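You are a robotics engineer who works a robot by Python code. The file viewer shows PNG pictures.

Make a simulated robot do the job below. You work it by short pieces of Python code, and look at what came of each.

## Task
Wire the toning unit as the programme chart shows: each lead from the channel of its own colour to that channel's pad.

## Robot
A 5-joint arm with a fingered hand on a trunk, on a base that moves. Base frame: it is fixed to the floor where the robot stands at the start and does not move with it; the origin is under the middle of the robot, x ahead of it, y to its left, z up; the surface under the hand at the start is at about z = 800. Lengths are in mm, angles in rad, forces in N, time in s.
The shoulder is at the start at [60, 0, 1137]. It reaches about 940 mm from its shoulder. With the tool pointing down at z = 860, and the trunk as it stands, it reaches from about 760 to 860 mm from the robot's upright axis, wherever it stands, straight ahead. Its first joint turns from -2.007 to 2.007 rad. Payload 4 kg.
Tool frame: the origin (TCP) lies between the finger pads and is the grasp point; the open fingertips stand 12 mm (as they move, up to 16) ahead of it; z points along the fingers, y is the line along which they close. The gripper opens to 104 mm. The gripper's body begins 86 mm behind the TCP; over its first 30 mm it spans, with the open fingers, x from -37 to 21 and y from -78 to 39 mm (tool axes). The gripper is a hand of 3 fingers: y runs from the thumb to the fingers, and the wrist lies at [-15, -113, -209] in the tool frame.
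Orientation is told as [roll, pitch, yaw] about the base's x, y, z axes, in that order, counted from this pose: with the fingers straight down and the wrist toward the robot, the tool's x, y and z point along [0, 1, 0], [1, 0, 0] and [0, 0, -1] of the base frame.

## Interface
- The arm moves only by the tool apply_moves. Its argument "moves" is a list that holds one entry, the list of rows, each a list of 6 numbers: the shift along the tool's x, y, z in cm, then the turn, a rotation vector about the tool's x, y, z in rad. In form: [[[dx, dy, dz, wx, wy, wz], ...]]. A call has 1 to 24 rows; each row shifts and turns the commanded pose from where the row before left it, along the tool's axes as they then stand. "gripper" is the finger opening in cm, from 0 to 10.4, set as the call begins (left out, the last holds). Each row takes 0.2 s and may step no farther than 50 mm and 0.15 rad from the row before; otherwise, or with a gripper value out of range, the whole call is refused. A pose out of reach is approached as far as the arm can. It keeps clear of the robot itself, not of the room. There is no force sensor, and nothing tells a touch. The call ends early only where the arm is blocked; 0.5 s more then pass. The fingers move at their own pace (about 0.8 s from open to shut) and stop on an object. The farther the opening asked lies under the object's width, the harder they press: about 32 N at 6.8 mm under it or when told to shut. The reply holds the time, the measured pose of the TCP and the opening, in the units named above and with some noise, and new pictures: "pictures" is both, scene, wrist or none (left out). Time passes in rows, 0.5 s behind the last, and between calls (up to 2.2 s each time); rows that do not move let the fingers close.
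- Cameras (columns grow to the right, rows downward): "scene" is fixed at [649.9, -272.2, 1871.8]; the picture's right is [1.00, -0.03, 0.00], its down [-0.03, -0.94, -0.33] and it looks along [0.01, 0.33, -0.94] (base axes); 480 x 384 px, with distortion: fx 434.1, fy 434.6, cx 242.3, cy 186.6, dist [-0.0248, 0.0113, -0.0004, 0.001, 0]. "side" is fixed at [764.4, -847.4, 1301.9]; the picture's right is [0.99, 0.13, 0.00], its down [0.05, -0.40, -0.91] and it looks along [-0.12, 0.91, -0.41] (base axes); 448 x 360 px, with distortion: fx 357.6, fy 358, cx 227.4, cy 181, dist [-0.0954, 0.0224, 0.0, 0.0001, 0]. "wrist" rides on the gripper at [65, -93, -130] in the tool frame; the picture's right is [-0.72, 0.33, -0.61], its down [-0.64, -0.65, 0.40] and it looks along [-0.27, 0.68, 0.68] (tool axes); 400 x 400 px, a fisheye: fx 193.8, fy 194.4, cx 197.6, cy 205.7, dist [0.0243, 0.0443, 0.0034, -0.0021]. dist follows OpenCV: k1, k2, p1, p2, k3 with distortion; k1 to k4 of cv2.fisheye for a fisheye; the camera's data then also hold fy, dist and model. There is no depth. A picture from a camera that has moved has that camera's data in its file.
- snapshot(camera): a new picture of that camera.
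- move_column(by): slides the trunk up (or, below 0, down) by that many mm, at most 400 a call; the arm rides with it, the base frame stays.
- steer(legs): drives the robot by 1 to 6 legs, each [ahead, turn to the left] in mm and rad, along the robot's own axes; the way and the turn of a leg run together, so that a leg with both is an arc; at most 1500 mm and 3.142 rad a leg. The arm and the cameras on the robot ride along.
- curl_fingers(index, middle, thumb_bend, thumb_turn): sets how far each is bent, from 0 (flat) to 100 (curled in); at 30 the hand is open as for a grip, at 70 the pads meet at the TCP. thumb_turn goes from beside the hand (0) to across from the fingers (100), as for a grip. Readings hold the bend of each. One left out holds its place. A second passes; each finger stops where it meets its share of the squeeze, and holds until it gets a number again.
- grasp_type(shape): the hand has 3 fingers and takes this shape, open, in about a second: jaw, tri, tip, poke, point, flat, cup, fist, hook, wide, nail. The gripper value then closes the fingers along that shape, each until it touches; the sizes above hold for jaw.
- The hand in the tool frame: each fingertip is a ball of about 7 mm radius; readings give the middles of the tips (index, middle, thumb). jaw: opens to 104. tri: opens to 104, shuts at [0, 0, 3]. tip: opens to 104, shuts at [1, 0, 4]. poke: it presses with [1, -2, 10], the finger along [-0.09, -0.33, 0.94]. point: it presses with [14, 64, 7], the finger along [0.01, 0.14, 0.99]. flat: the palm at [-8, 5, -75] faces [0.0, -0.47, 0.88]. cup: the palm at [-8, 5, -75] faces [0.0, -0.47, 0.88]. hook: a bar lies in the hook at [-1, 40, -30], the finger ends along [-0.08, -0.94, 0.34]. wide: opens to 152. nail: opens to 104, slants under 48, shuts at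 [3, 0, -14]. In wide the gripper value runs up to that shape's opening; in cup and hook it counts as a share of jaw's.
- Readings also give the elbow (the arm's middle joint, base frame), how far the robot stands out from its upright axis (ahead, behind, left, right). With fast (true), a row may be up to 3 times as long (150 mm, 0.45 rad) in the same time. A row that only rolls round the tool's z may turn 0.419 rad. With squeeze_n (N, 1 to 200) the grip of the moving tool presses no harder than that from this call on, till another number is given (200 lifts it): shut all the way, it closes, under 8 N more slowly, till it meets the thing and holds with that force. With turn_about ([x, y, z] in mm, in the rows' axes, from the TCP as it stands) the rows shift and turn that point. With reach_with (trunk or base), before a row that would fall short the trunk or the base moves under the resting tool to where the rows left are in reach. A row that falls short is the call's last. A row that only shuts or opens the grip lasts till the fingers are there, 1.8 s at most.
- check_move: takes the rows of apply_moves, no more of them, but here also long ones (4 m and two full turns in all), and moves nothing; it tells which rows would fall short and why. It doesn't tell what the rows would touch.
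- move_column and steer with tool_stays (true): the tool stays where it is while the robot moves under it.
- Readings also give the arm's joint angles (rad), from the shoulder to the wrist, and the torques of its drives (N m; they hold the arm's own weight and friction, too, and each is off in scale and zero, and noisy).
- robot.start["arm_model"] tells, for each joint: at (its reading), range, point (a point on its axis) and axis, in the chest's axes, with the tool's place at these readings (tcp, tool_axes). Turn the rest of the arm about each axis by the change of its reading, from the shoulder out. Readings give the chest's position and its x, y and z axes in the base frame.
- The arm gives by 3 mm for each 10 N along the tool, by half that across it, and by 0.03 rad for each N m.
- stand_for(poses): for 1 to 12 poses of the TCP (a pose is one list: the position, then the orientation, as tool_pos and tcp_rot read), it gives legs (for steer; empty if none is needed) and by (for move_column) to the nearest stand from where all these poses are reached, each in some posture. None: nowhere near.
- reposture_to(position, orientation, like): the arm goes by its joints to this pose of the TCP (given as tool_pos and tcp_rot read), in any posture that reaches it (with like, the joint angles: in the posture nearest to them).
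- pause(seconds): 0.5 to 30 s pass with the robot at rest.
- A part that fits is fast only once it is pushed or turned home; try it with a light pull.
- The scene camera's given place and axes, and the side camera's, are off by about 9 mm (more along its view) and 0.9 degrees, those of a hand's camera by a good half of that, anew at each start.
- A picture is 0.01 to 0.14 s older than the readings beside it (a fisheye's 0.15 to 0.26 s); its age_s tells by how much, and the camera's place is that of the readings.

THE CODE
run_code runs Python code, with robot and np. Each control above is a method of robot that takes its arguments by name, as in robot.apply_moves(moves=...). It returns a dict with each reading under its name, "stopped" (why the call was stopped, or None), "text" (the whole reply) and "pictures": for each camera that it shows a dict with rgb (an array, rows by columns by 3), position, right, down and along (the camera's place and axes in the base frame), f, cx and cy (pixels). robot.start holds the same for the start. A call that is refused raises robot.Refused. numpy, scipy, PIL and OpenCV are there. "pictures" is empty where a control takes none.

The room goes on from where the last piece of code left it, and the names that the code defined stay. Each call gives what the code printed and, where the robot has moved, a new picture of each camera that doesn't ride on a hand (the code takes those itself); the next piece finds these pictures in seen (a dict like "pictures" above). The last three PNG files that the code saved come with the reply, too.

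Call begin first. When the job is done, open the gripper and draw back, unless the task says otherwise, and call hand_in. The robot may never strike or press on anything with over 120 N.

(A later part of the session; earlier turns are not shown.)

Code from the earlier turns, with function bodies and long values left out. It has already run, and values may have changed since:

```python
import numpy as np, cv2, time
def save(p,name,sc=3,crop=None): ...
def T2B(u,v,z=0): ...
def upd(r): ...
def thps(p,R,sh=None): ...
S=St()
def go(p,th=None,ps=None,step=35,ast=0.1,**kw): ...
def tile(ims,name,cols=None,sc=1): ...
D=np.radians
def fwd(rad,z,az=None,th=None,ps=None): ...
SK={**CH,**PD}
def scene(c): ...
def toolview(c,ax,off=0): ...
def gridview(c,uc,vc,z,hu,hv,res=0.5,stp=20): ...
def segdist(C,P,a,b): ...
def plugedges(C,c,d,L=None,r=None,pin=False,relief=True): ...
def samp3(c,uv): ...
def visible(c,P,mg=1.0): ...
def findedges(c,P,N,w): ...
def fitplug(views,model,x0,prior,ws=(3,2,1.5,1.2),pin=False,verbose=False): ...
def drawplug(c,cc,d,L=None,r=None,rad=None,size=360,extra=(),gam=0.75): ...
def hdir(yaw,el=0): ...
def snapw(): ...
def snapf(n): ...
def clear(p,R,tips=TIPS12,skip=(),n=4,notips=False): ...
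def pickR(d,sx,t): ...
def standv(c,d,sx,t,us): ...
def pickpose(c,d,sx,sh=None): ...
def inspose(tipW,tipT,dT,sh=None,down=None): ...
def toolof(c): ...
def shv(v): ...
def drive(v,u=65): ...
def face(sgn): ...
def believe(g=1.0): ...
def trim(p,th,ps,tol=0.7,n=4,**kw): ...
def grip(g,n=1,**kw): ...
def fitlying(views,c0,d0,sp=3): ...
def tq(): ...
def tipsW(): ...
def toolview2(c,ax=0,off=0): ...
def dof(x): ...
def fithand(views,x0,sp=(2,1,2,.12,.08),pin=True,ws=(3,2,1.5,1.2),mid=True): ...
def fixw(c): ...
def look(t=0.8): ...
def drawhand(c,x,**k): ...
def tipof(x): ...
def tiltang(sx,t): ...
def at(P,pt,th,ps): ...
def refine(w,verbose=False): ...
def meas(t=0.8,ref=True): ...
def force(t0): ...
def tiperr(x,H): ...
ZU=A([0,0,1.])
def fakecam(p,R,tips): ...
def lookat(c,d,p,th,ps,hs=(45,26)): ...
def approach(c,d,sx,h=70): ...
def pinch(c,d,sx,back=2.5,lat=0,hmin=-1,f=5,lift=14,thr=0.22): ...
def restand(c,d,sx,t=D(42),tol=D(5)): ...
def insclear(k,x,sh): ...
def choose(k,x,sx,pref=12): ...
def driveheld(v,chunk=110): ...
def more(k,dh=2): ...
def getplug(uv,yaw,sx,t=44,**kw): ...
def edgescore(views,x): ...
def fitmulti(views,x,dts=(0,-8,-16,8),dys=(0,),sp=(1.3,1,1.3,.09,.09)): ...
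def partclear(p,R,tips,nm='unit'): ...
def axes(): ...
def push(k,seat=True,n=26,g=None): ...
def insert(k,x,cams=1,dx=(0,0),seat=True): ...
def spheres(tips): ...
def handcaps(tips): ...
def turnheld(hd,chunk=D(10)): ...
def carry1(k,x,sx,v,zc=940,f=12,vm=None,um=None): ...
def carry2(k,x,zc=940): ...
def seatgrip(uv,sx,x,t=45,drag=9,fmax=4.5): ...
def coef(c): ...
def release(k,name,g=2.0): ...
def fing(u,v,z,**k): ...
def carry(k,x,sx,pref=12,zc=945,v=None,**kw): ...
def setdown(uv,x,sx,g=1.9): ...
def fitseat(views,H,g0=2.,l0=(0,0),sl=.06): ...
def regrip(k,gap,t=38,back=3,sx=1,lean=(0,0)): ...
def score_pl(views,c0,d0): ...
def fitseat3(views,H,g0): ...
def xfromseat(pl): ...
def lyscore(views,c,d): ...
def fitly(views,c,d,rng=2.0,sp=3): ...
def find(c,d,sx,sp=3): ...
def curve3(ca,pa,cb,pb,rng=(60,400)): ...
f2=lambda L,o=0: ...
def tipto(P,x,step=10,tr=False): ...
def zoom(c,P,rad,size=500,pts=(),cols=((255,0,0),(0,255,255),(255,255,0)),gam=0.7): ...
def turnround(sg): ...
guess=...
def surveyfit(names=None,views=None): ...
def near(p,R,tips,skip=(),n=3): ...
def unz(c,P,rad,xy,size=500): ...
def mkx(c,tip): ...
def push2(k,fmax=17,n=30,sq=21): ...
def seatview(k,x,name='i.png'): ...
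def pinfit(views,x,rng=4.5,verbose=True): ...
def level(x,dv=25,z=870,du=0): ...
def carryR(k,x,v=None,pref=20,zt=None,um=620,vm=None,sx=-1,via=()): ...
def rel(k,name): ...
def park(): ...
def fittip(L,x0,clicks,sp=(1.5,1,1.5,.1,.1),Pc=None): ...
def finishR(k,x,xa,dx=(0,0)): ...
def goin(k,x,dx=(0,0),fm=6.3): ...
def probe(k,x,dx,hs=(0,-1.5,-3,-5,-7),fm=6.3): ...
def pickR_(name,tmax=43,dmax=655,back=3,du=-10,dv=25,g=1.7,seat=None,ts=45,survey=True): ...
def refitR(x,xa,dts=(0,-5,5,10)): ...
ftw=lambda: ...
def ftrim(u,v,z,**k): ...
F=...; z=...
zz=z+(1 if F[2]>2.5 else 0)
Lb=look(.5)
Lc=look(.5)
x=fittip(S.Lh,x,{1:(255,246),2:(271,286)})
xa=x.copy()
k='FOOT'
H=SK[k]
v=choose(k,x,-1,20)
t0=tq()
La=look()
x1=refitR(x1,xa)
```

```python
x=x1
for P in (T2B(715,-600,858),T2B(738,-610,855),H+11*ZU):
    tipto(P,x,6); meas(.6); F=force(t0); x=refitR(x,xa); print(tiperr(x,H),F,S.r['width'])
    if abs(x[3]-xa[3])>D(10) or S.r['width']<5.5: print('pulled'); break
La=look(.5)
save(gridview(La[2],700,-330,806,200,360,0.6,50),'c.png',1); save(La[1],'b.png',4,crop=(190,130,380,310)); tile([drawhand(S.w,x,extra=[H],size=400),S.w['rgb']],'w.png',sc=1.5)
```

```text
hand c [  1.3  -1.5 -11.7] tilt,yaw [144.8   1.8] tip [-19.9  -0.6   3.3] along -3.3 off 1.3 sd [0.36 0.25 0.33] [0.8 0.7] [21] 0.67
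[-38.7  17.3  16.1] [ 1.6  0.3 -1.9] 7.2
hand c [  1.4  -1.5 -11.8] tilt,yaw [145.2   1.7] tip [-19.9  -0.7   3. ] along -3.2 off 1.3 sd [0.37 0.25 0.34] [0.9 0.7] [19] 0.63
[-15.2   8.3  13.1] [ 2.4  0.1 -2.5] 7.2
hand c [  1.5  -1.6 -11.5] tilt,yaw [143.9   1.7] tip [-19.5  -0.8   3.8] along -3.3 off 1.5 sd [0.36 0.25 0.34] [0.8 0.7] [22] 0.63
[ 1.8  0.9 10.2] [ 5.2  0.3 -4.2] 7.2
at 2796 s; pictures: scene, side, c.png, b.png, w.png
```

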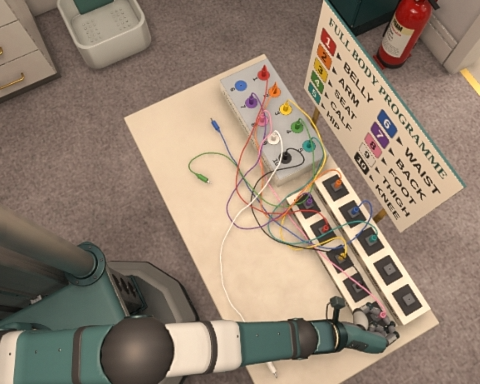

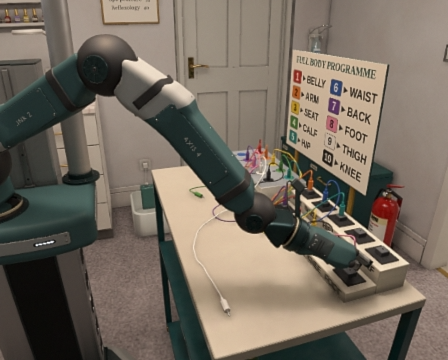

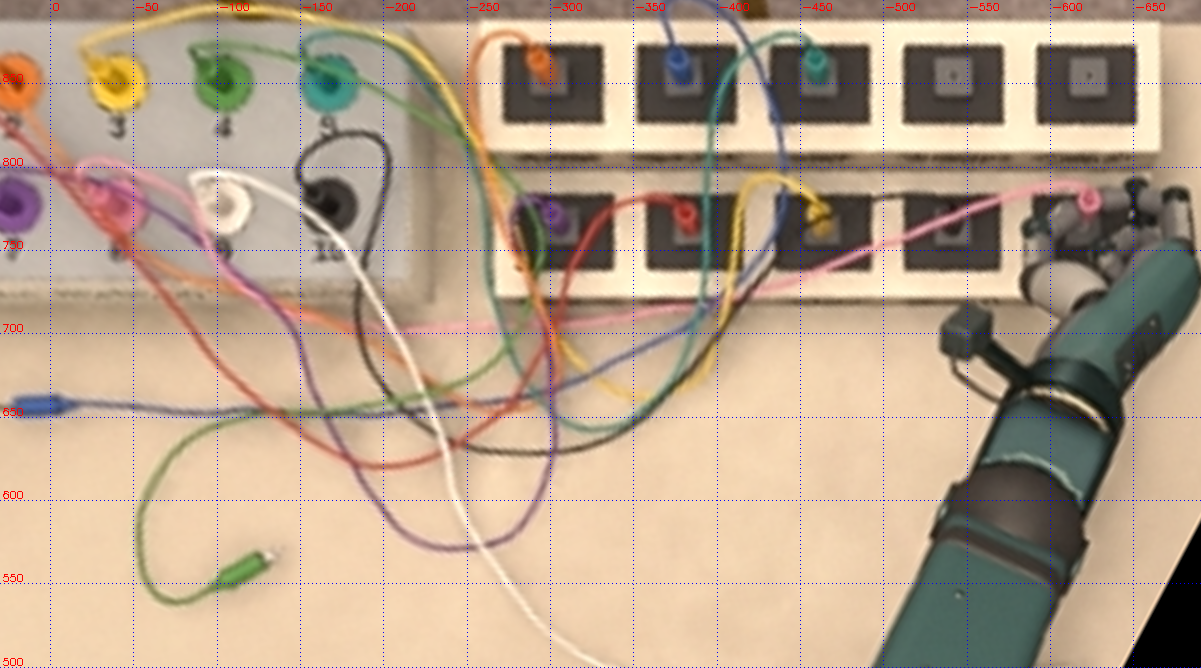

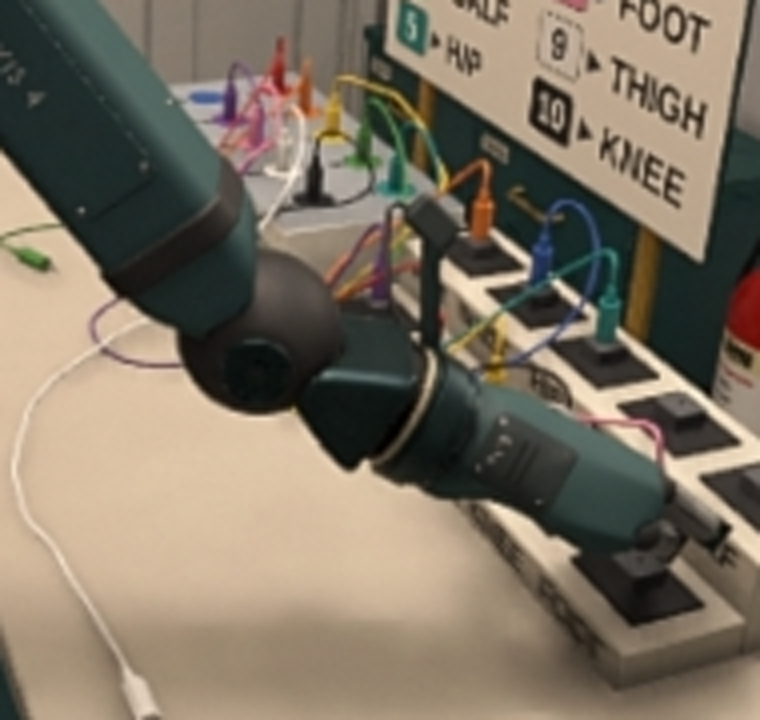

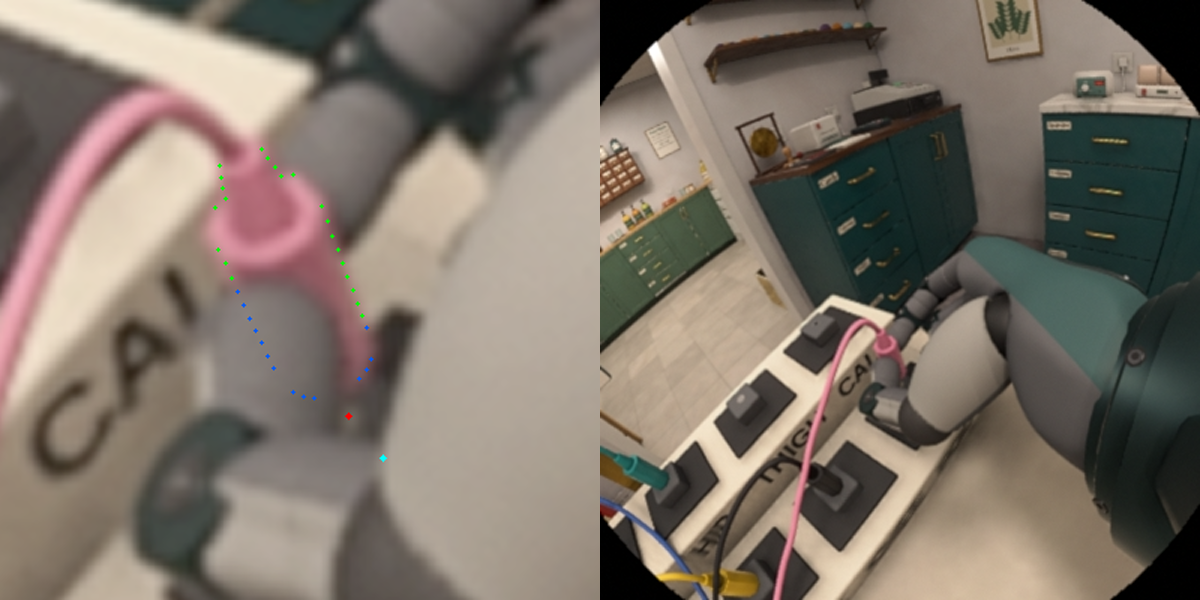

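```python
ok,x=finishR(k,x,xa); print(ok)
if ok: rel(k,'pink')
```

```text
hand c [  1.4  -1.5 -11.5] tilt,yaw [143.4   1.7] tip [-19.4  -0.8   4. ] along -3.2 off 1.9 sd [0.37 0.25 0.34] [0.8 0.7] [22] 0.49
[-0.128 -0.415  0.055]
hand c [  1.5  -1.5 -11.5] tilt,yaw [144.1   1.7] tip [-19.5  -0.7   3.8] along -3.1 off 2.0 sd [0.36 0.25 0.34] [0.8 0.7] [20] 0.68
hover [0.  0.2 3.8]
0 [ 1.  -0.  -0.7] 7.5 [-0.4 -1.2  1.4]
-1.5 [-0.4  0.3 -1.3] 7.8 [ 0.4 -1.9  2.4]
-3 [ 0.2  0.2 -2.2] 7.3 [ 1.8 -2.6  3.8]
-5 [ 0.   0.2 -3.2] 7.3 [ 0.2 -2.2  4.8]
-7 [ 0.3  0.6 -7.3] 7.3 [-0.2 -2.3  4.2]
hand c [  1.5  -1.5 -12.7] tilt,yaw [146.6   3.8] tip [-20.1   0.3   1.6] along -2.5 off 0.8 sd [0.62 0.59 0.7 ] [2.4 2.9] [22] 0.66
[ 0.4  0.5 -9.1] 7.4 [-1.6  0.   5.6]
[-0.1  0.1 -9.2] 7.9 [-2.4 -0.3  8.8]
[ 0.1 -0.  -9.5] 7.9 [-3.2  0.1  9.5]
[-0.  -0.2 -9.9] 8.2 [-3.7  0.5 11. ]
[ -0.5   0.2 -10.5] 8.2 [-3.6  0.8 13.8]
[ -0.    0.4 -13. ] 7.9 [-1.8  0.7 10.2]
[  0.   -0.2 -14.1] 7.0 [-4.8  1.7 12.7]
[ -0.4  -0.2 -14.3] 6.8 [-3.1  2.  15.4]
[ -0.2  -0.  -14.4] 7.0 [-4.1 -0.  16.4]
[ -0.1  -0.2 -14.5] 7.1 [-5.3  1.5 18.6]
HOME
  gap 2.8 (sd 0.9) lean [-6.1  2.2] [21, 18] 0.88
True
eased [1.5 2.4 3.4]
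open 18.7 [ 0.5 -0.2 -0.1]
way out (8, 3)
  gap 2.4 (sd 1.2) lean [-3.1  0.4] [25, 18] 0.65
  gap 1.2 (sd 0.6) lean [-2.8  1.6] [17, 20, 32] 0.78
at 2837 s; pictures: scene, side, i.png, r.png
```

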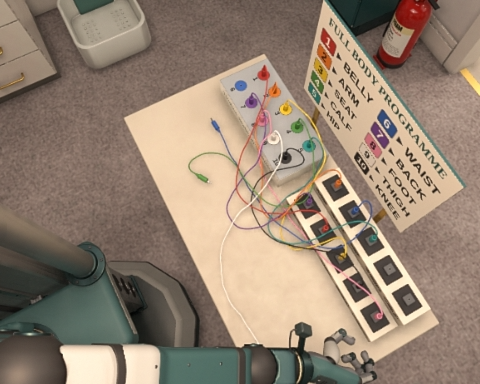

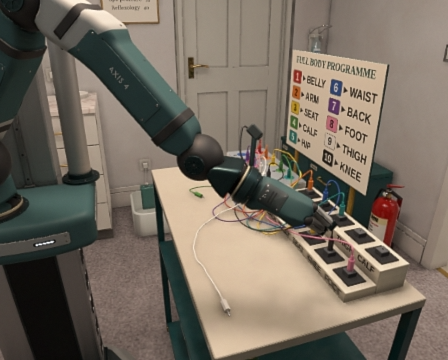

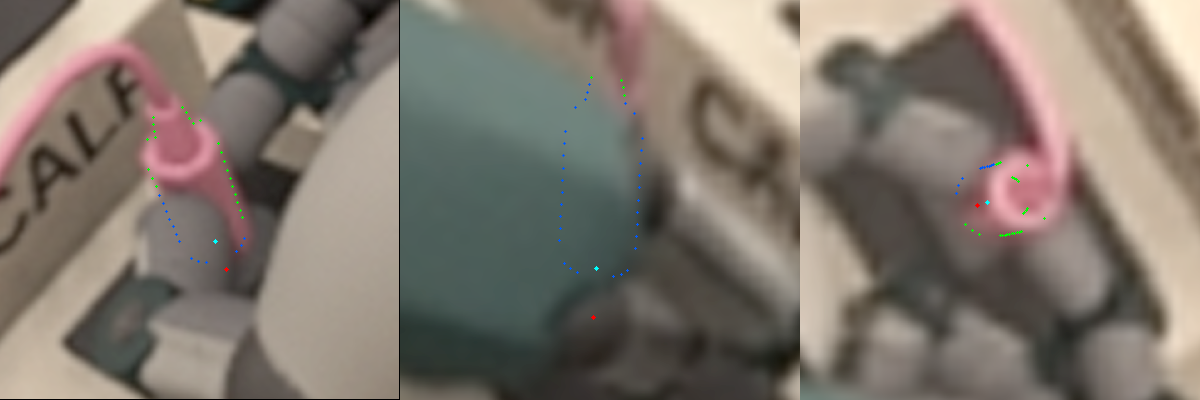

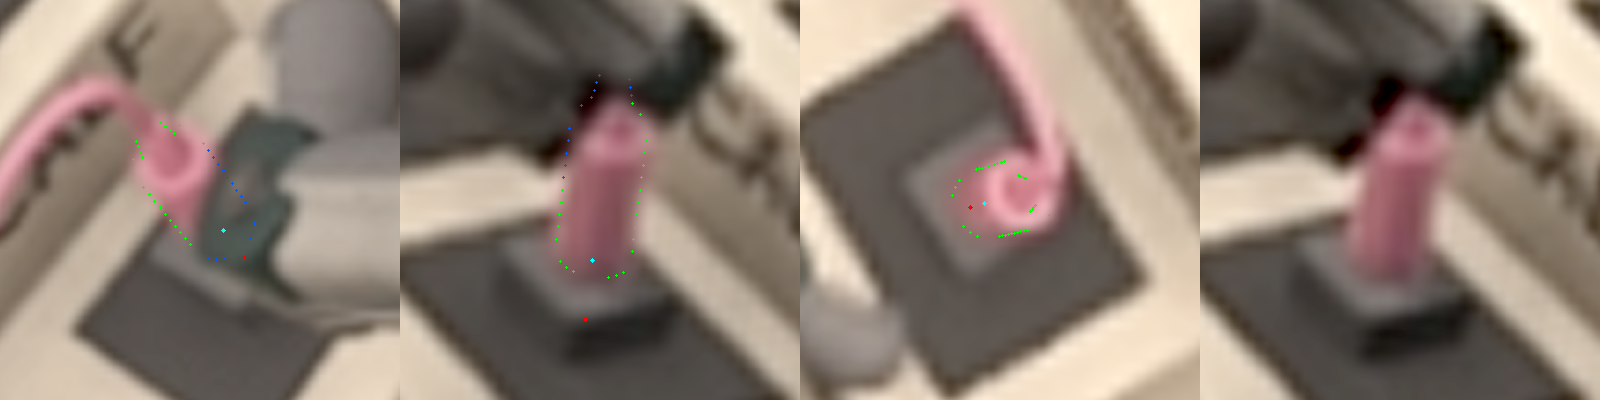

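```python
x=pickR_('white',tmax=25,seat=(560,-540),ts=46)
```

```text
white lying [ 492.9 -599.5  805.8] -90.2 [0.14 0.25 0.24 0.01] [35, 33] 0.76 score 3429
tilt 25 stand -355 [] [(166.5, 'tier1', 2)]
lying [ 493.3 -602.   805.8] -87.4 [0.27 0.38 0.29 0.01] [27, 21] 0.71 score 1601
tilt 27.9 clear [(167.3, 'tier1', 2), (195.7, 'FOOT', 2)]
touch -1.0 [0.6 0.2 0.9] [807.8 809.6] [-0.8 -2.2  5.3]
shut 8.7 [[3.1, 10.4, -14.3], [-7.8, -3.1, -56.6], [3.1, -13.1, -16.4]] [808.  809.9]
lifted 8.0 [[3.1, 10.4, -14.3], [-7.9, -2.7, -54.5], [2.9, -12.8, -15.1]]
hand c [  1.4  -1.2 -11.2] tilt,yaw [147.6   1.1] tip [-20.6  -0.7   2.7] along -3.2 off 2.1 sd [0.83 0.54 0.68] [3.  3.8] [18] 0.52 score 589
814 [814.4 815.9] 7.0 [ 0.4  0.  -0.3]
811 [811.4 813.1] 7.0 [ 1.   0.2 -1. ]
809 [808.3 809.9] 7.8 [ 0.9  0.1 -0.2]
807.5 [808.3 810. ] 7.5 [0.2 0.5 2.4]
806 [807.5 809.8] 7.3 [-1.6  1.3  5. ]
hand c [  3.   -1.8 -12.1] tilt,yaw [137.1   1.5] tip [-16.1  -1.1   5.6] along -1.1 off 1.8 sd [0.61 0.53 0.7 ] [2.4 3.9] [20] 0.91 score 855
6.8 [[2.6, 9.7, -13.3], [-8.1, -3.3, -53.8], [2.5, -12.4, -15.0]]
hand c [  2.1  -1.2 -11.2] tilt,yaw [135.9  -0.4] tip [-16.6  -1.4   6.9] along -3.0 off 1.0 sd [0.51 0.43 0.59] [1.1 1.7] [18] 0.56
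7.0
at 2884 s; pictures: scene, side, p.png, s.png, h.png
```

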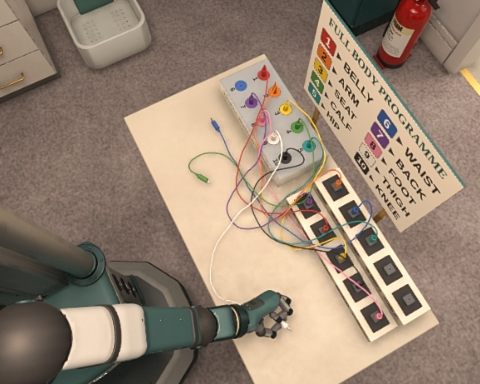

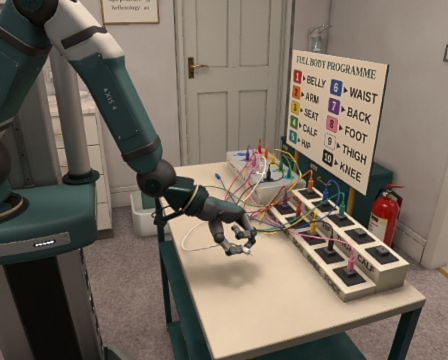

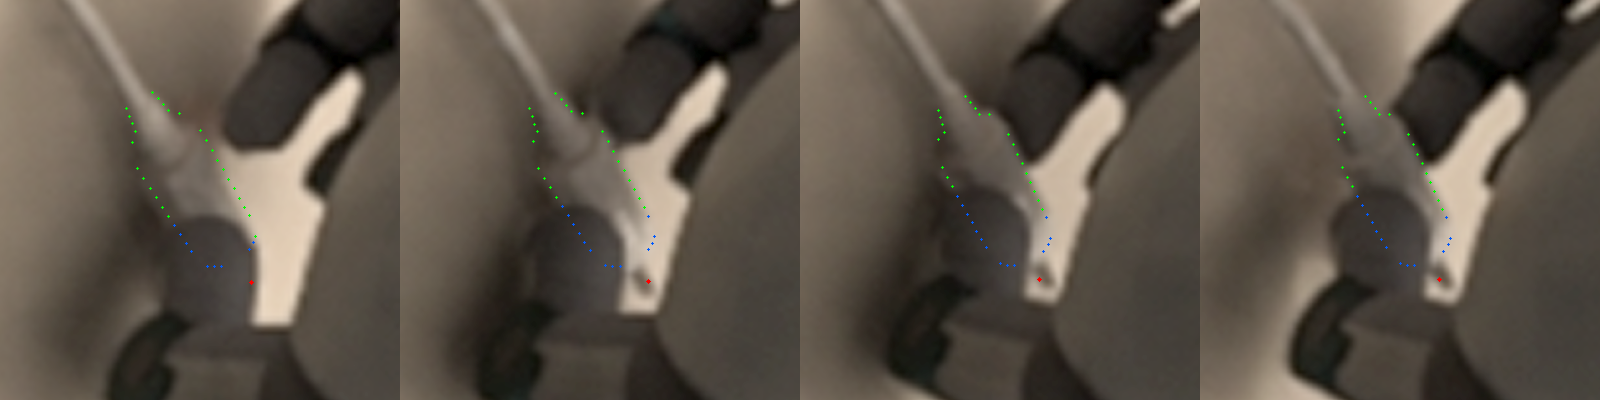

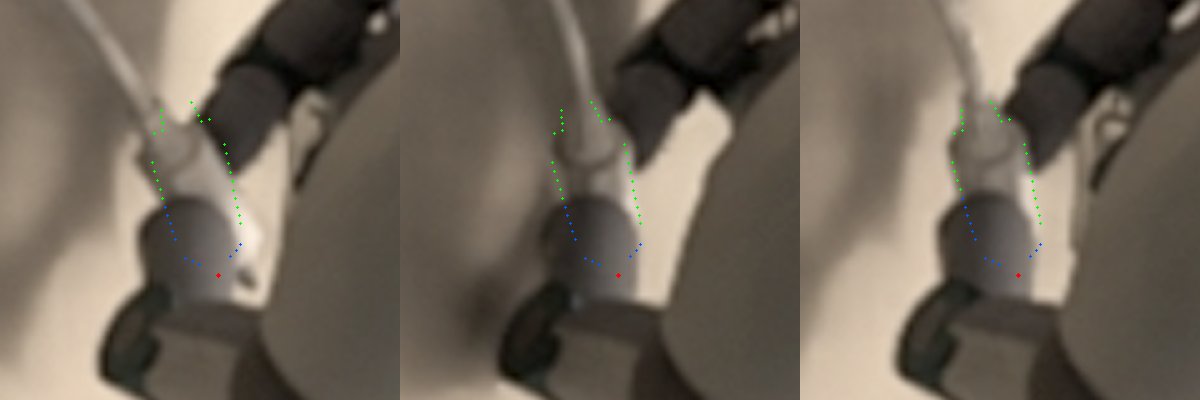

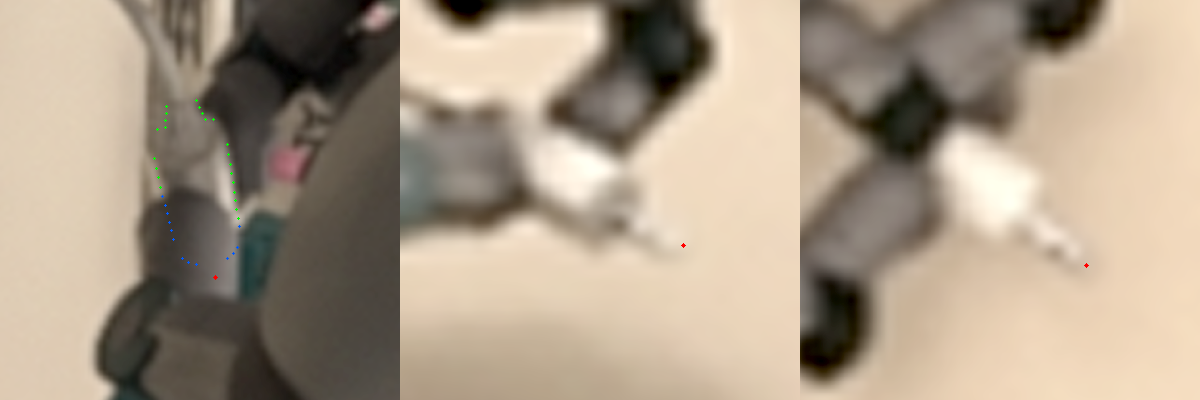

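```python
x=fittip(S.Lh,x,{1:(281,251),2:(289,267)})
xa=x.copy(); k='THIGH'; H=SK[k]
x1=carryR(k,x,zt=940); x=refitR(x,xa)
tile([drawhand(S.w,x,extra=[H],size=500),zoom(S.w,S.mp+S.mR@x[:3],30,500)],'i.png')
```

```text
c [  2.   -1.1 -10.8] [135.6  -1.3] tip [-16.6  -1.7   7.4] along -3.4 off 1.2 839 0.66
stand v -353 az 14 (19.4, 'CALF', 8) 598
[(54.4, 'plugHIP', 4), (60.2, 'chart', 3)]
[-1.127 -0.708  0.06 ]
hand c [  2.6  -2.  -11.1] tilt,yaw [137.9  -2.9] tip [-16.7  -3.3   6.3] along -2.4 off 2.2 sd [0.29 0.24 0.38] [0.7 1. ] [18, 16, 21, 19] 0.88
7.4 [-1.2 -0.8 12.1] [-2.7  0.2 12.8] (18.4, 'CALF', 8)
hand c [  2.4  -1.2 -10.8] tilt,yaw [138.3  -1.2] tip [-17.   -1.7   6.5] along -3.0 off 1.7 sd [0.36 0.25 0.37] [0.9 0.7] [20] 0.7
at 2902 s; pictures: scene, side, h.png, i.png
```

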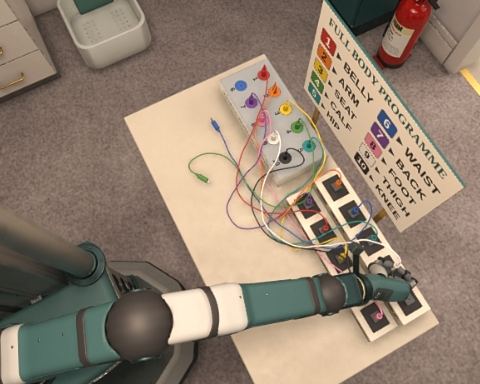

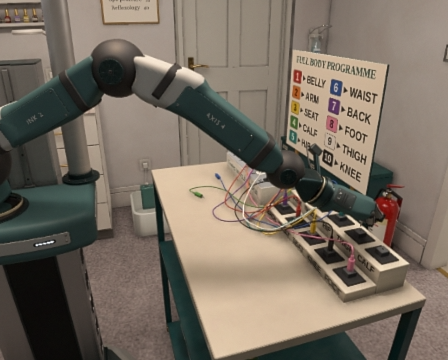

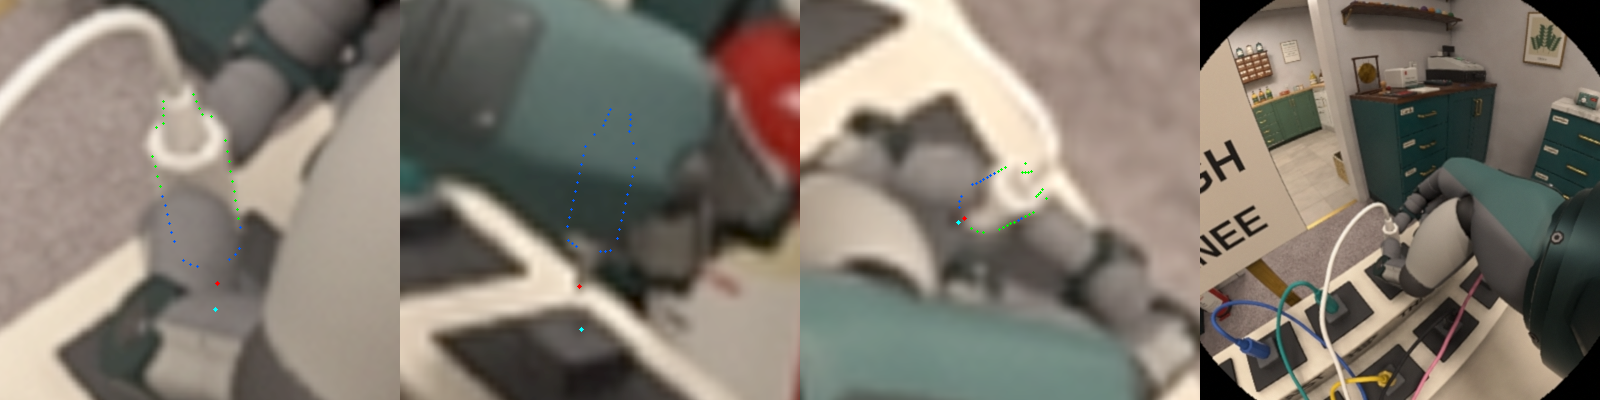

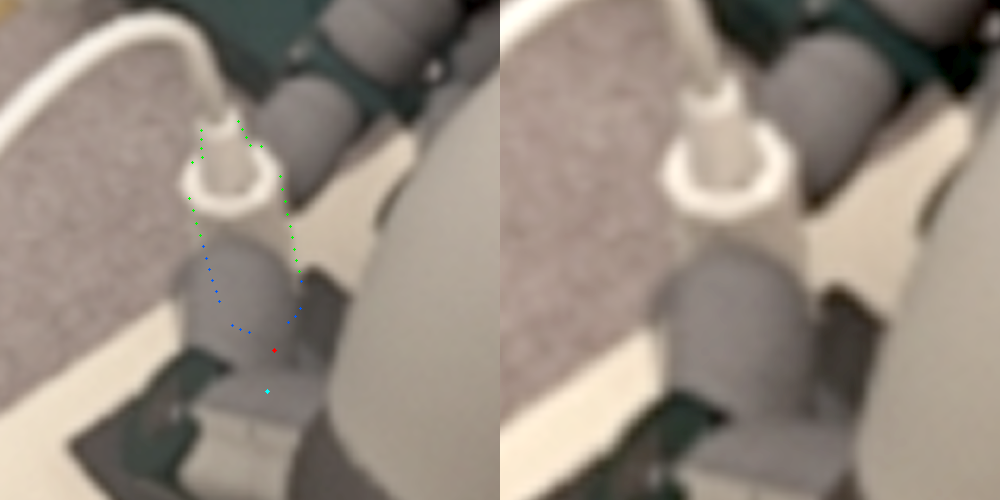

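```python
ok,x=finishR(k,x,xa); print(ok)
if ok: rel(k,'white')
```

```text
hand c [  2.9  -1.2 -10.8] tilt,yaw [137.3  -1.4] tip [-16.2  -1.8   6.8] along -2.8 off 1.9 sd [0.35 0.25 0.37] [0.7 0.7] [21] 0.68
[-0.026 -0.272  0.273]
hand c [  2.7  -1.1 -11.3] tilt,yaw [138.4  -1.3] tip [-16.7  -1.7   6. ] along -1.5 off 2.4 sd [0.35 0.25 0.37] [0.7 0.7] [23] 0.67
hover [-0.6 -0.   3.7]
0 [-0.  -1.2  0.3] 6.8 [-0.1  0.4  0.2]
-1.5 [-0.1 -0.6 -0.2] 6.8 [-0.2  0.4  1.1]
-3 [ 0.1 -1.  -2.3] 6.0 [-0.1  0.3  1.5]
-5 [-0.3 -0.7 -2.7] 6.2 [-1.1 -0.   3.8]
-7 [-0.4 -0.2 -6. ] 6.2 [-0.9 -0.   4. ]
hand c [  3.4  -2.2 -12.3] tilt,yaw [139.7  -0.8] tip [-16.4  -2.6   4.5] along -1.7 off 1.8 sd [0.58 0.54 0.69] [1.9 3. ] [24] 0.66
[-0.7 -1.5 -7.7] 5.5 [-1.2 -0.9  6.3]
[ 0.6 -0.9 -7.5] 5.5 [-2.4 -1.6  8.7]
[-0.1 -1.3 -9.2] 5.9 [-1.4 -2.4 10.4]
[ 0.8  0.1 -9.1] 6.1 [-2.8 -3.  12.2]
[ -0.8  -1.3 -12. ] 6.1 [-1.7 -2.8  9.4]
[  0.1   0.2 -12.9] 6.1 [-1.8 -2.6  9.9]
[  0.2   0.2 -13. ] 6.3 [-3.4 -2.3 11.7]
[  0.5  -0.  -13.4] 6.5 [-3.4 -3.9 15.1]
[  0.6  -0.2 -13.5] 6.5 [-6.4 -2.6 17.4]
HOME
  gap 1.9 (sd 0.8) lean [-1.8  2.2] [21, 9] 0.83
True
eased [-0.9 -3.1  2.3]
open 20.1 [ 0.5 -0.3 -0.2]
way out (8, 3)
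  gap 1.1 (sd 0.5) lean [-5.5  2.9] [30, 26] 0.95
  gap 0.9 (sd 0.4) lean [-0.3  3.4] [25, 30, 28] 0.8
at 2950 s; pictures: scene, side, i.png, r.png
```

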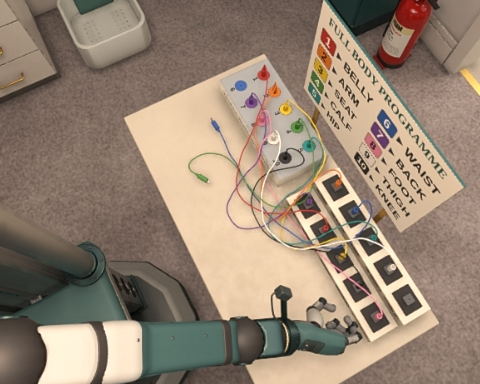

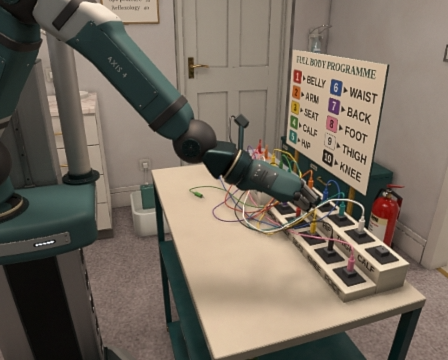

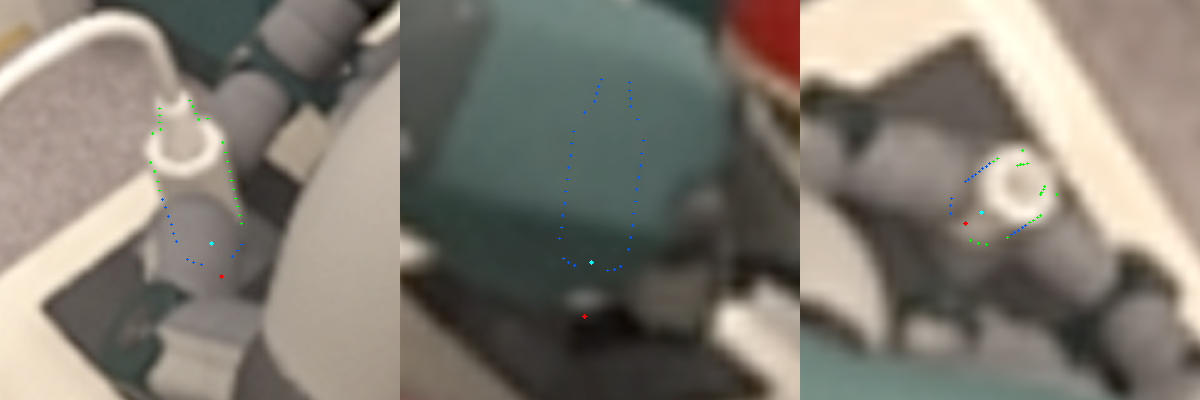

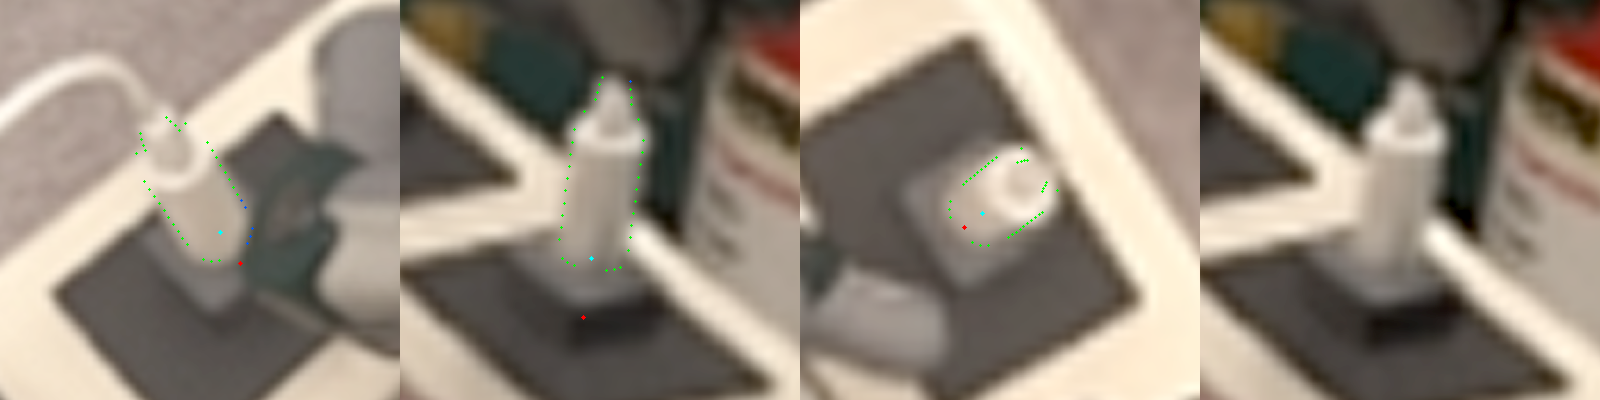

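```python
sd,sc=park(); drive(-130)
save(gridview(sc,700,-200,806,200,260,0.45,50),'c.png',1)
ims=[]
for (u,v,z) in ((690,-260,935),(640,-190,905)):
    go(T2B(u,v,980),D(40),D(20),step=25); go(T2B(u,v,z+20),step=15); meas(); ims.append(cv2.resize(S.w['rgb'],None,fx=2.2,fy=2.2,interpolation=cv2.INTER_CUBIC))
tile(ims,'w.png')
```

```text
at 2964 s; pictures: scene, side, c.png, w.png
```

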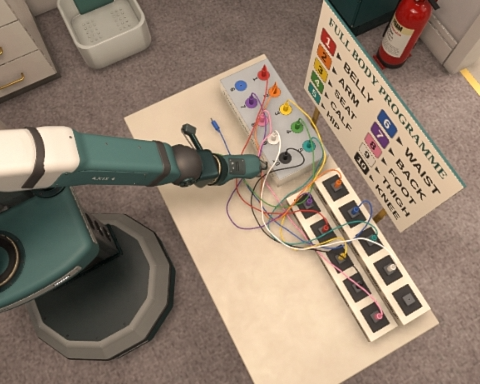

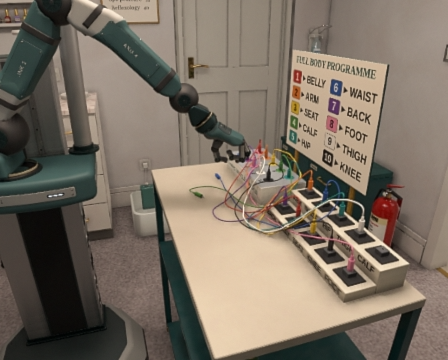

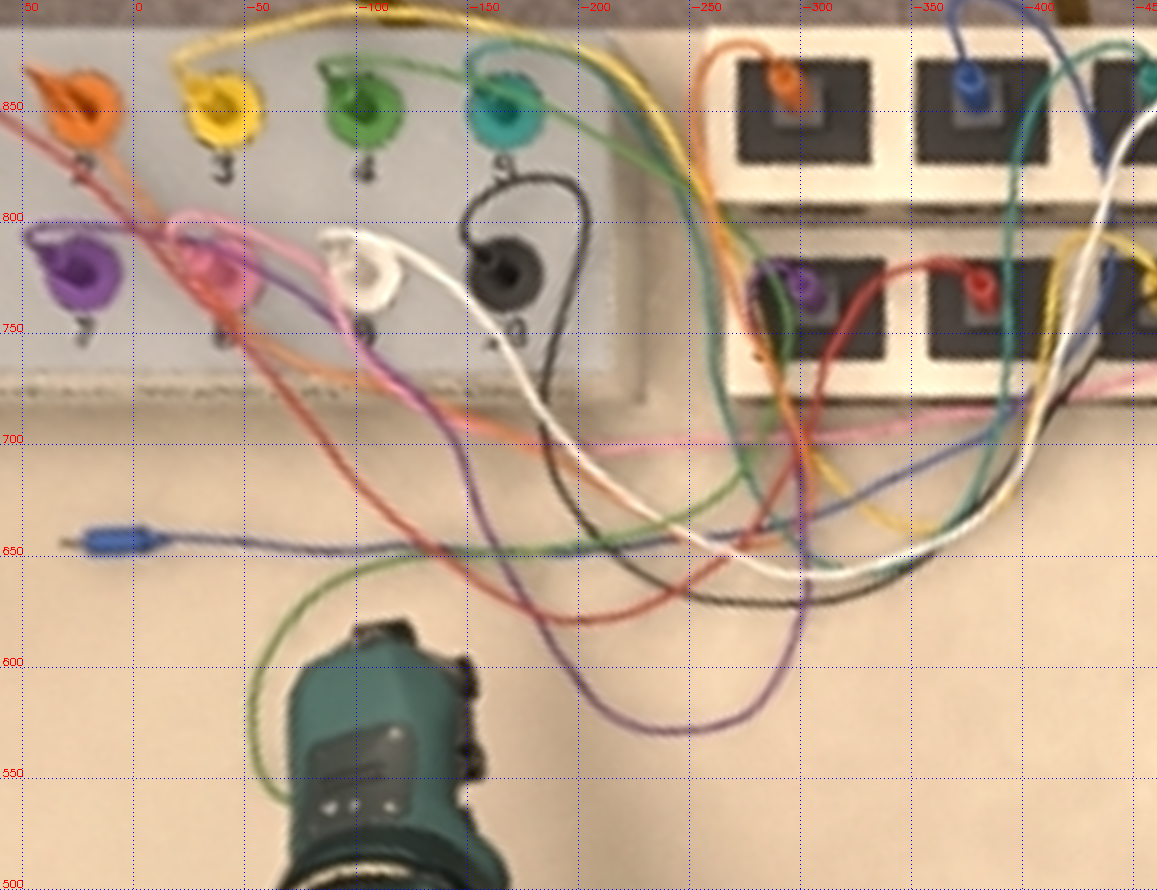

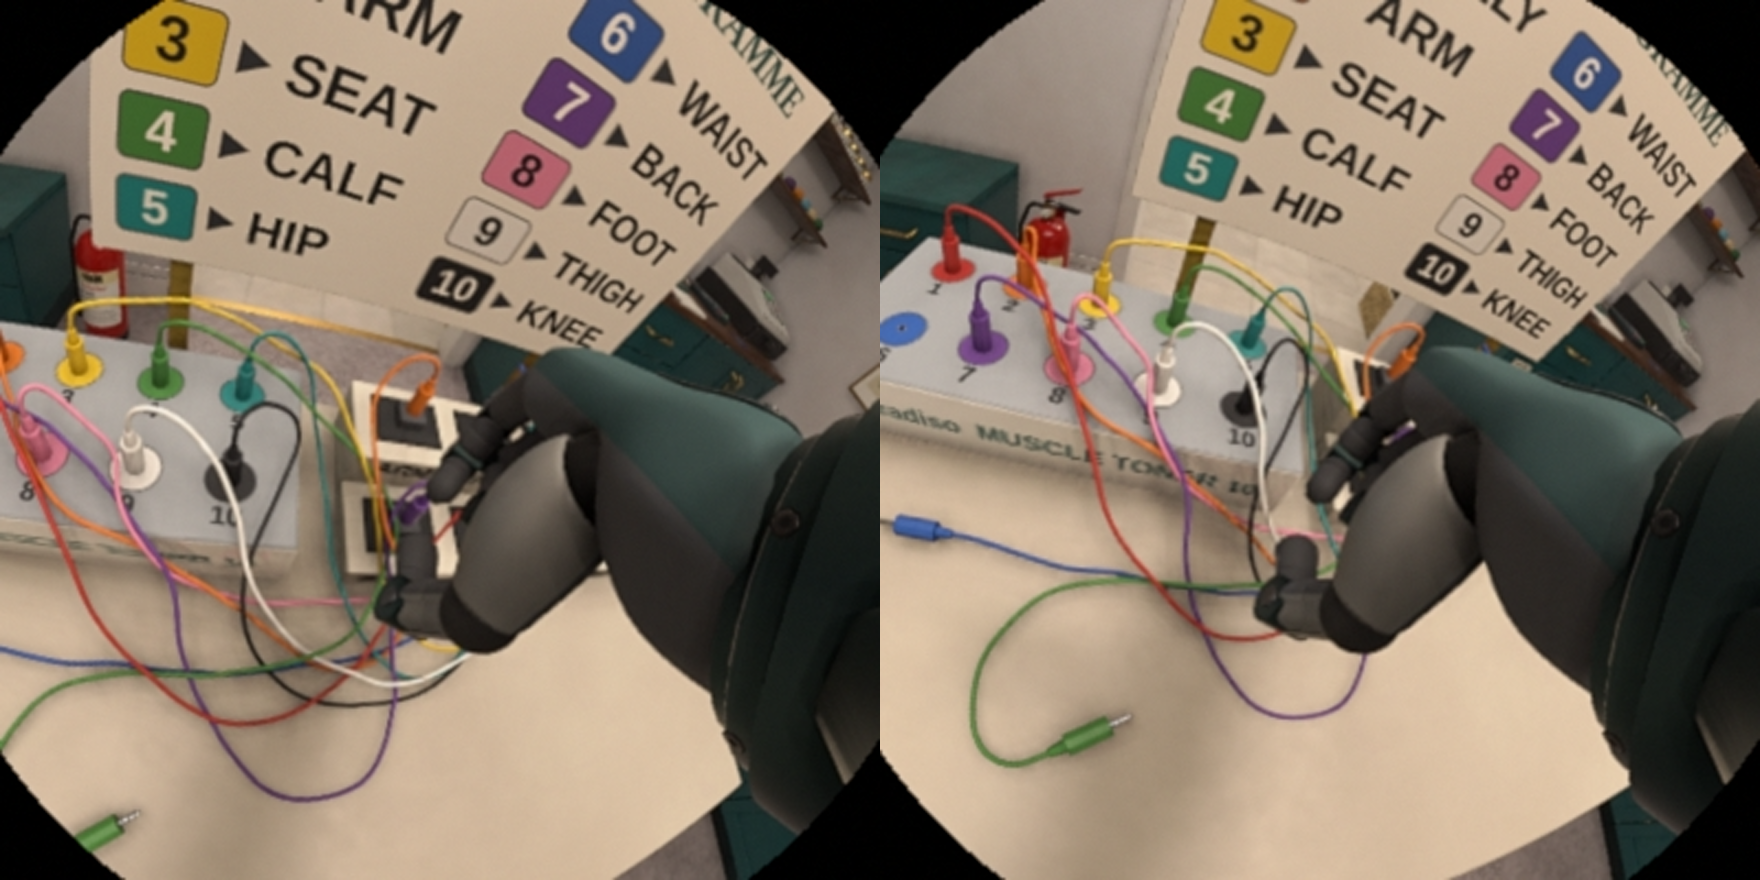

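```python
save(ims[0],'w.png',3,crop=(110,520,470,760))
```

```text
at 2964 s; pictures: w.png
```

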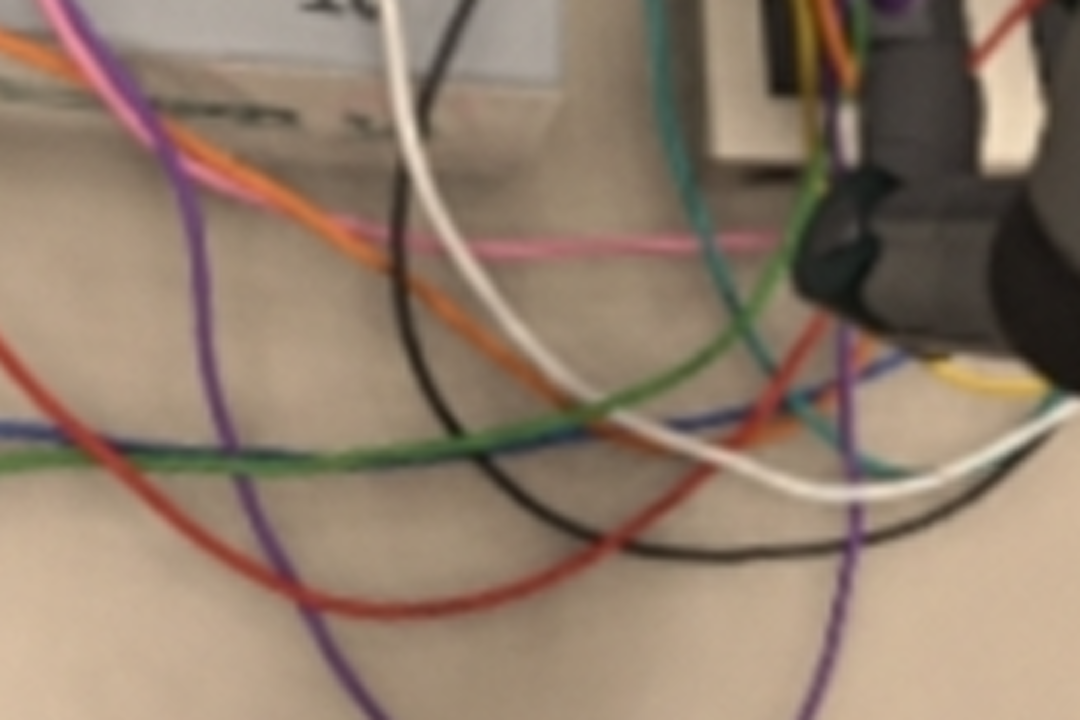

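```python
go(T2B(600,-200,990),step=25); guess['green']=(557,-115,-62)
fwd(480,1030,D(-50),D(35),0); sd,sc=snapf('side'),snapf('scene'); surveyfit(views=[sd,sc])
x=pickR_('green',tmax=28,seat=(520,-190),ts=46,survey=False,dv=-60,du=20)
```

```text
green lying [ 557.9 -115.9  805.8] -61.1 [0.2  0.33 0.23 0.02] [36, 36] 0.42 score 3816
tilt 28 stand -85 [] [(116.9, 'unit', 2)]
lying [ 558.3 -116.6  806. ] -60.5 [0.34 0.21 0.25 0.01] [36, 36] 0.73 score 3204
tilt 28.3 clear [(116.7, 'unit', 2), (154.2, 'plug8', 2)]
touch -1.0 [-1.3 -0.5  1. ] [808.  808.9] [-0.5 -1.3  5.2]
shut 10.3 [[3.0, 10.8, -15.3], [-7.7, -3.0, -52.6], [1.2, -13.2, -16.5]] [808.5 810.4]
lifted 8.0 [[3.4, 11.0, -12.8], [-9.5, -3.0, -54.0], [2.0, -12.3, -14.2]]
hand c [  1.5  -0.9 -11.1] tilt,yaw [149.2   2.4] tip [-20.8   0.2   2.3] along -2.3 off 1.5 sd [0.65 0.51 0.62] [3.1 3.6] [22] 0.47 score 746
814 [812.7 813.4] 8.0 [ 1.6 -0.5 -1.3]
811 [809.9 810.6] 8.0 [ 0.5 -0.2 -0.2]
809 [805.9 808.1] 8.1 [-0.  -0.5  2.6]
807.5 [806.4 808.6] 8.4 [-1.   1.2  5.2]
hand c [  2.6  -2.5 -12. ] tilt,yaw [138.4  -2.3] tip [-16.8  -3.6   5.3] along -2.2 off 1.5 sd [0.61 0.53 0.69] [2.3 4. ] [20] 0.59 score 854
7.8 [[2.9, 9.7, -14.0], [-9.1, -4.1, -55.3], [3.6, -14.1, -15.2]]
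hand c [  2.8  -2.2 -12.4] tilt,yaw [137.1  -0.3] tip [-16.2  -2.3   5.3] along -2.4 off 1.1 sd [0.55 0.44 0.6 ] [1.1 1.6] [19] 0.61
7.8
at 3010 s; pictures: scene, side, p.png, s.png, h.png
```

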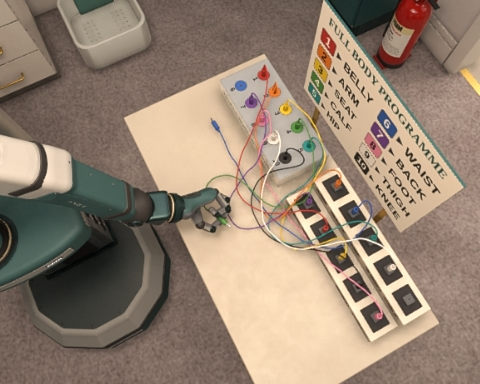

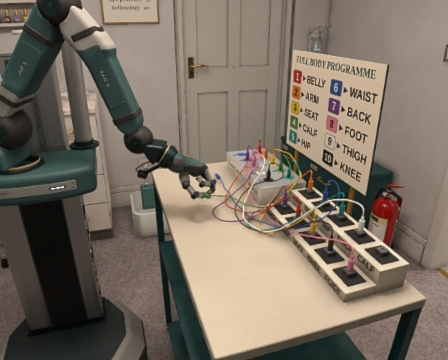

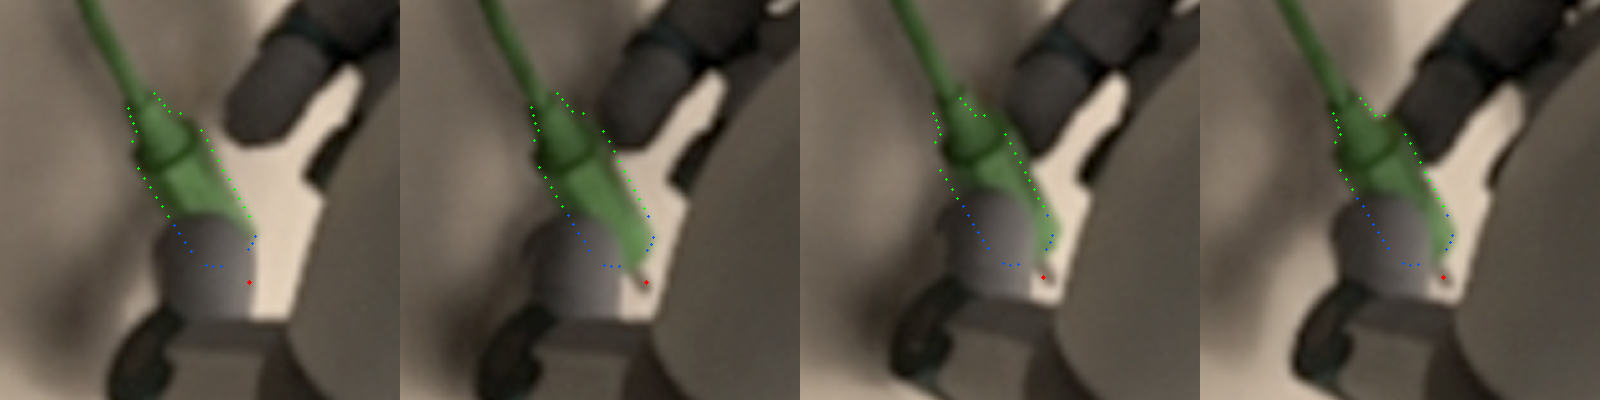

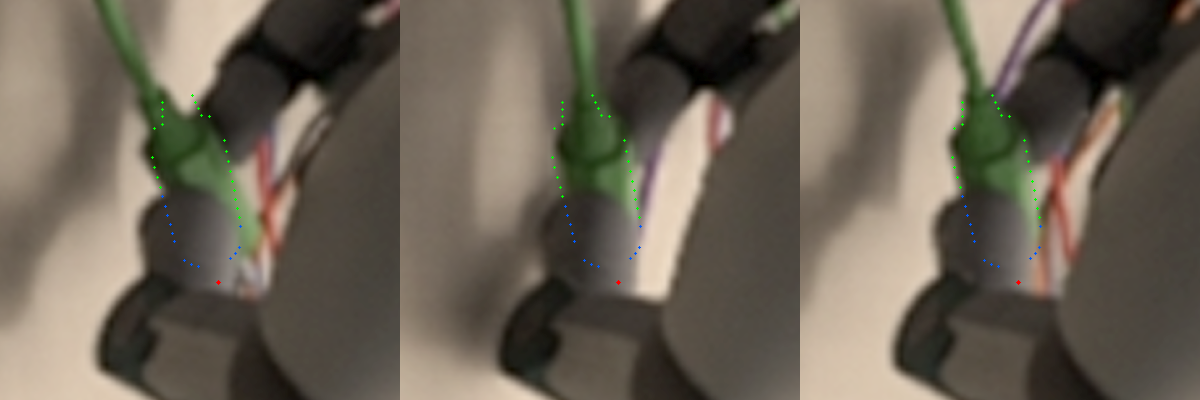

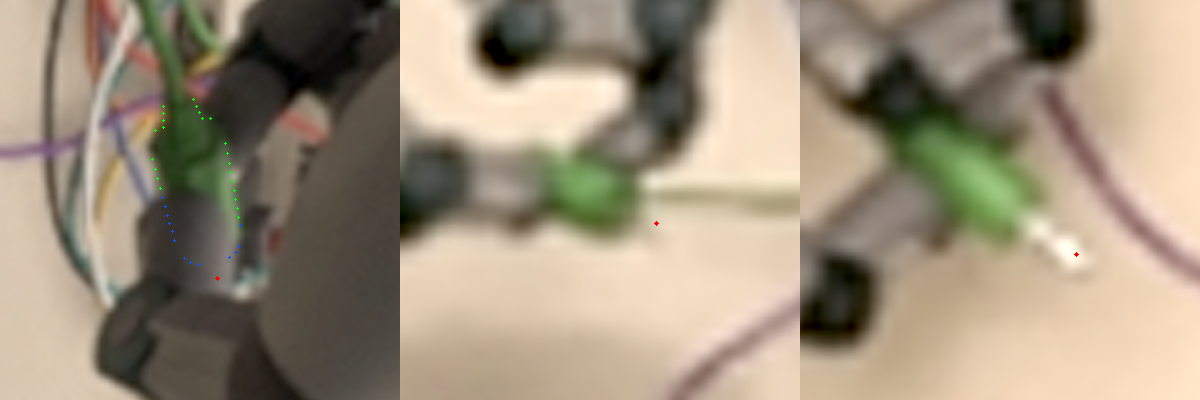

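```python
x=fittip(S.Lh,x,{2:(283,262)}); xa=x.copy(); k='CALF'; H=SK[k]; v=choose(k,x,-1,20)
grip(0,1,squeeze_n=13); th2,ps2=thps(S.cp,S.cR_)
go(T2B(560,-340,880),th2,ps2,step=12); driveheld(-220); go(T2B(600,-440,885),th2,ps2,step=10); La=look(); print(S.r['width']); x=refitR(x,xa)
go(T2B(650,-510,900),th2,ps2,step=8); Lb=look(); print(S.r['width']); x=refitR(x,xa)
tile([gridview(L_[2],720,-300,806,180,340,0.65,50) for L_ in (La,Lb)],'c.png',1); save(Lb[1],'b.png',4,crop=(190,130,380,310))
```

```text
c [  1.8  -2.2 -11.4] [137.7  -1.5] tip [-17.5  -2.9   6.1] along -3.8 off 1.2 795 0.71
stand v -323 az 21 (20.7, 'tier2', 3) 632
7.6
hand c [  1.5  -2.1 -12. ] tilt,yaw [143.9  -1.4] tip [-19.5  -2.8   3.3] along -3.5 off 0.9 sd [0.39 0.25 0.37] [1.1 0.7] [14] 0.79
7.6
hand c [  2.   -2.2 -11.6] tilt,yaw [137.8  -1.5] tip [-17.2  -2.9   5.8] along -3.4 off 1.2 sd [0.43 0.26 0.41] [0.8 0.7] [20] 0.68
at 3026 s; pictures: scene, side, h.png, c.png, b.png
```

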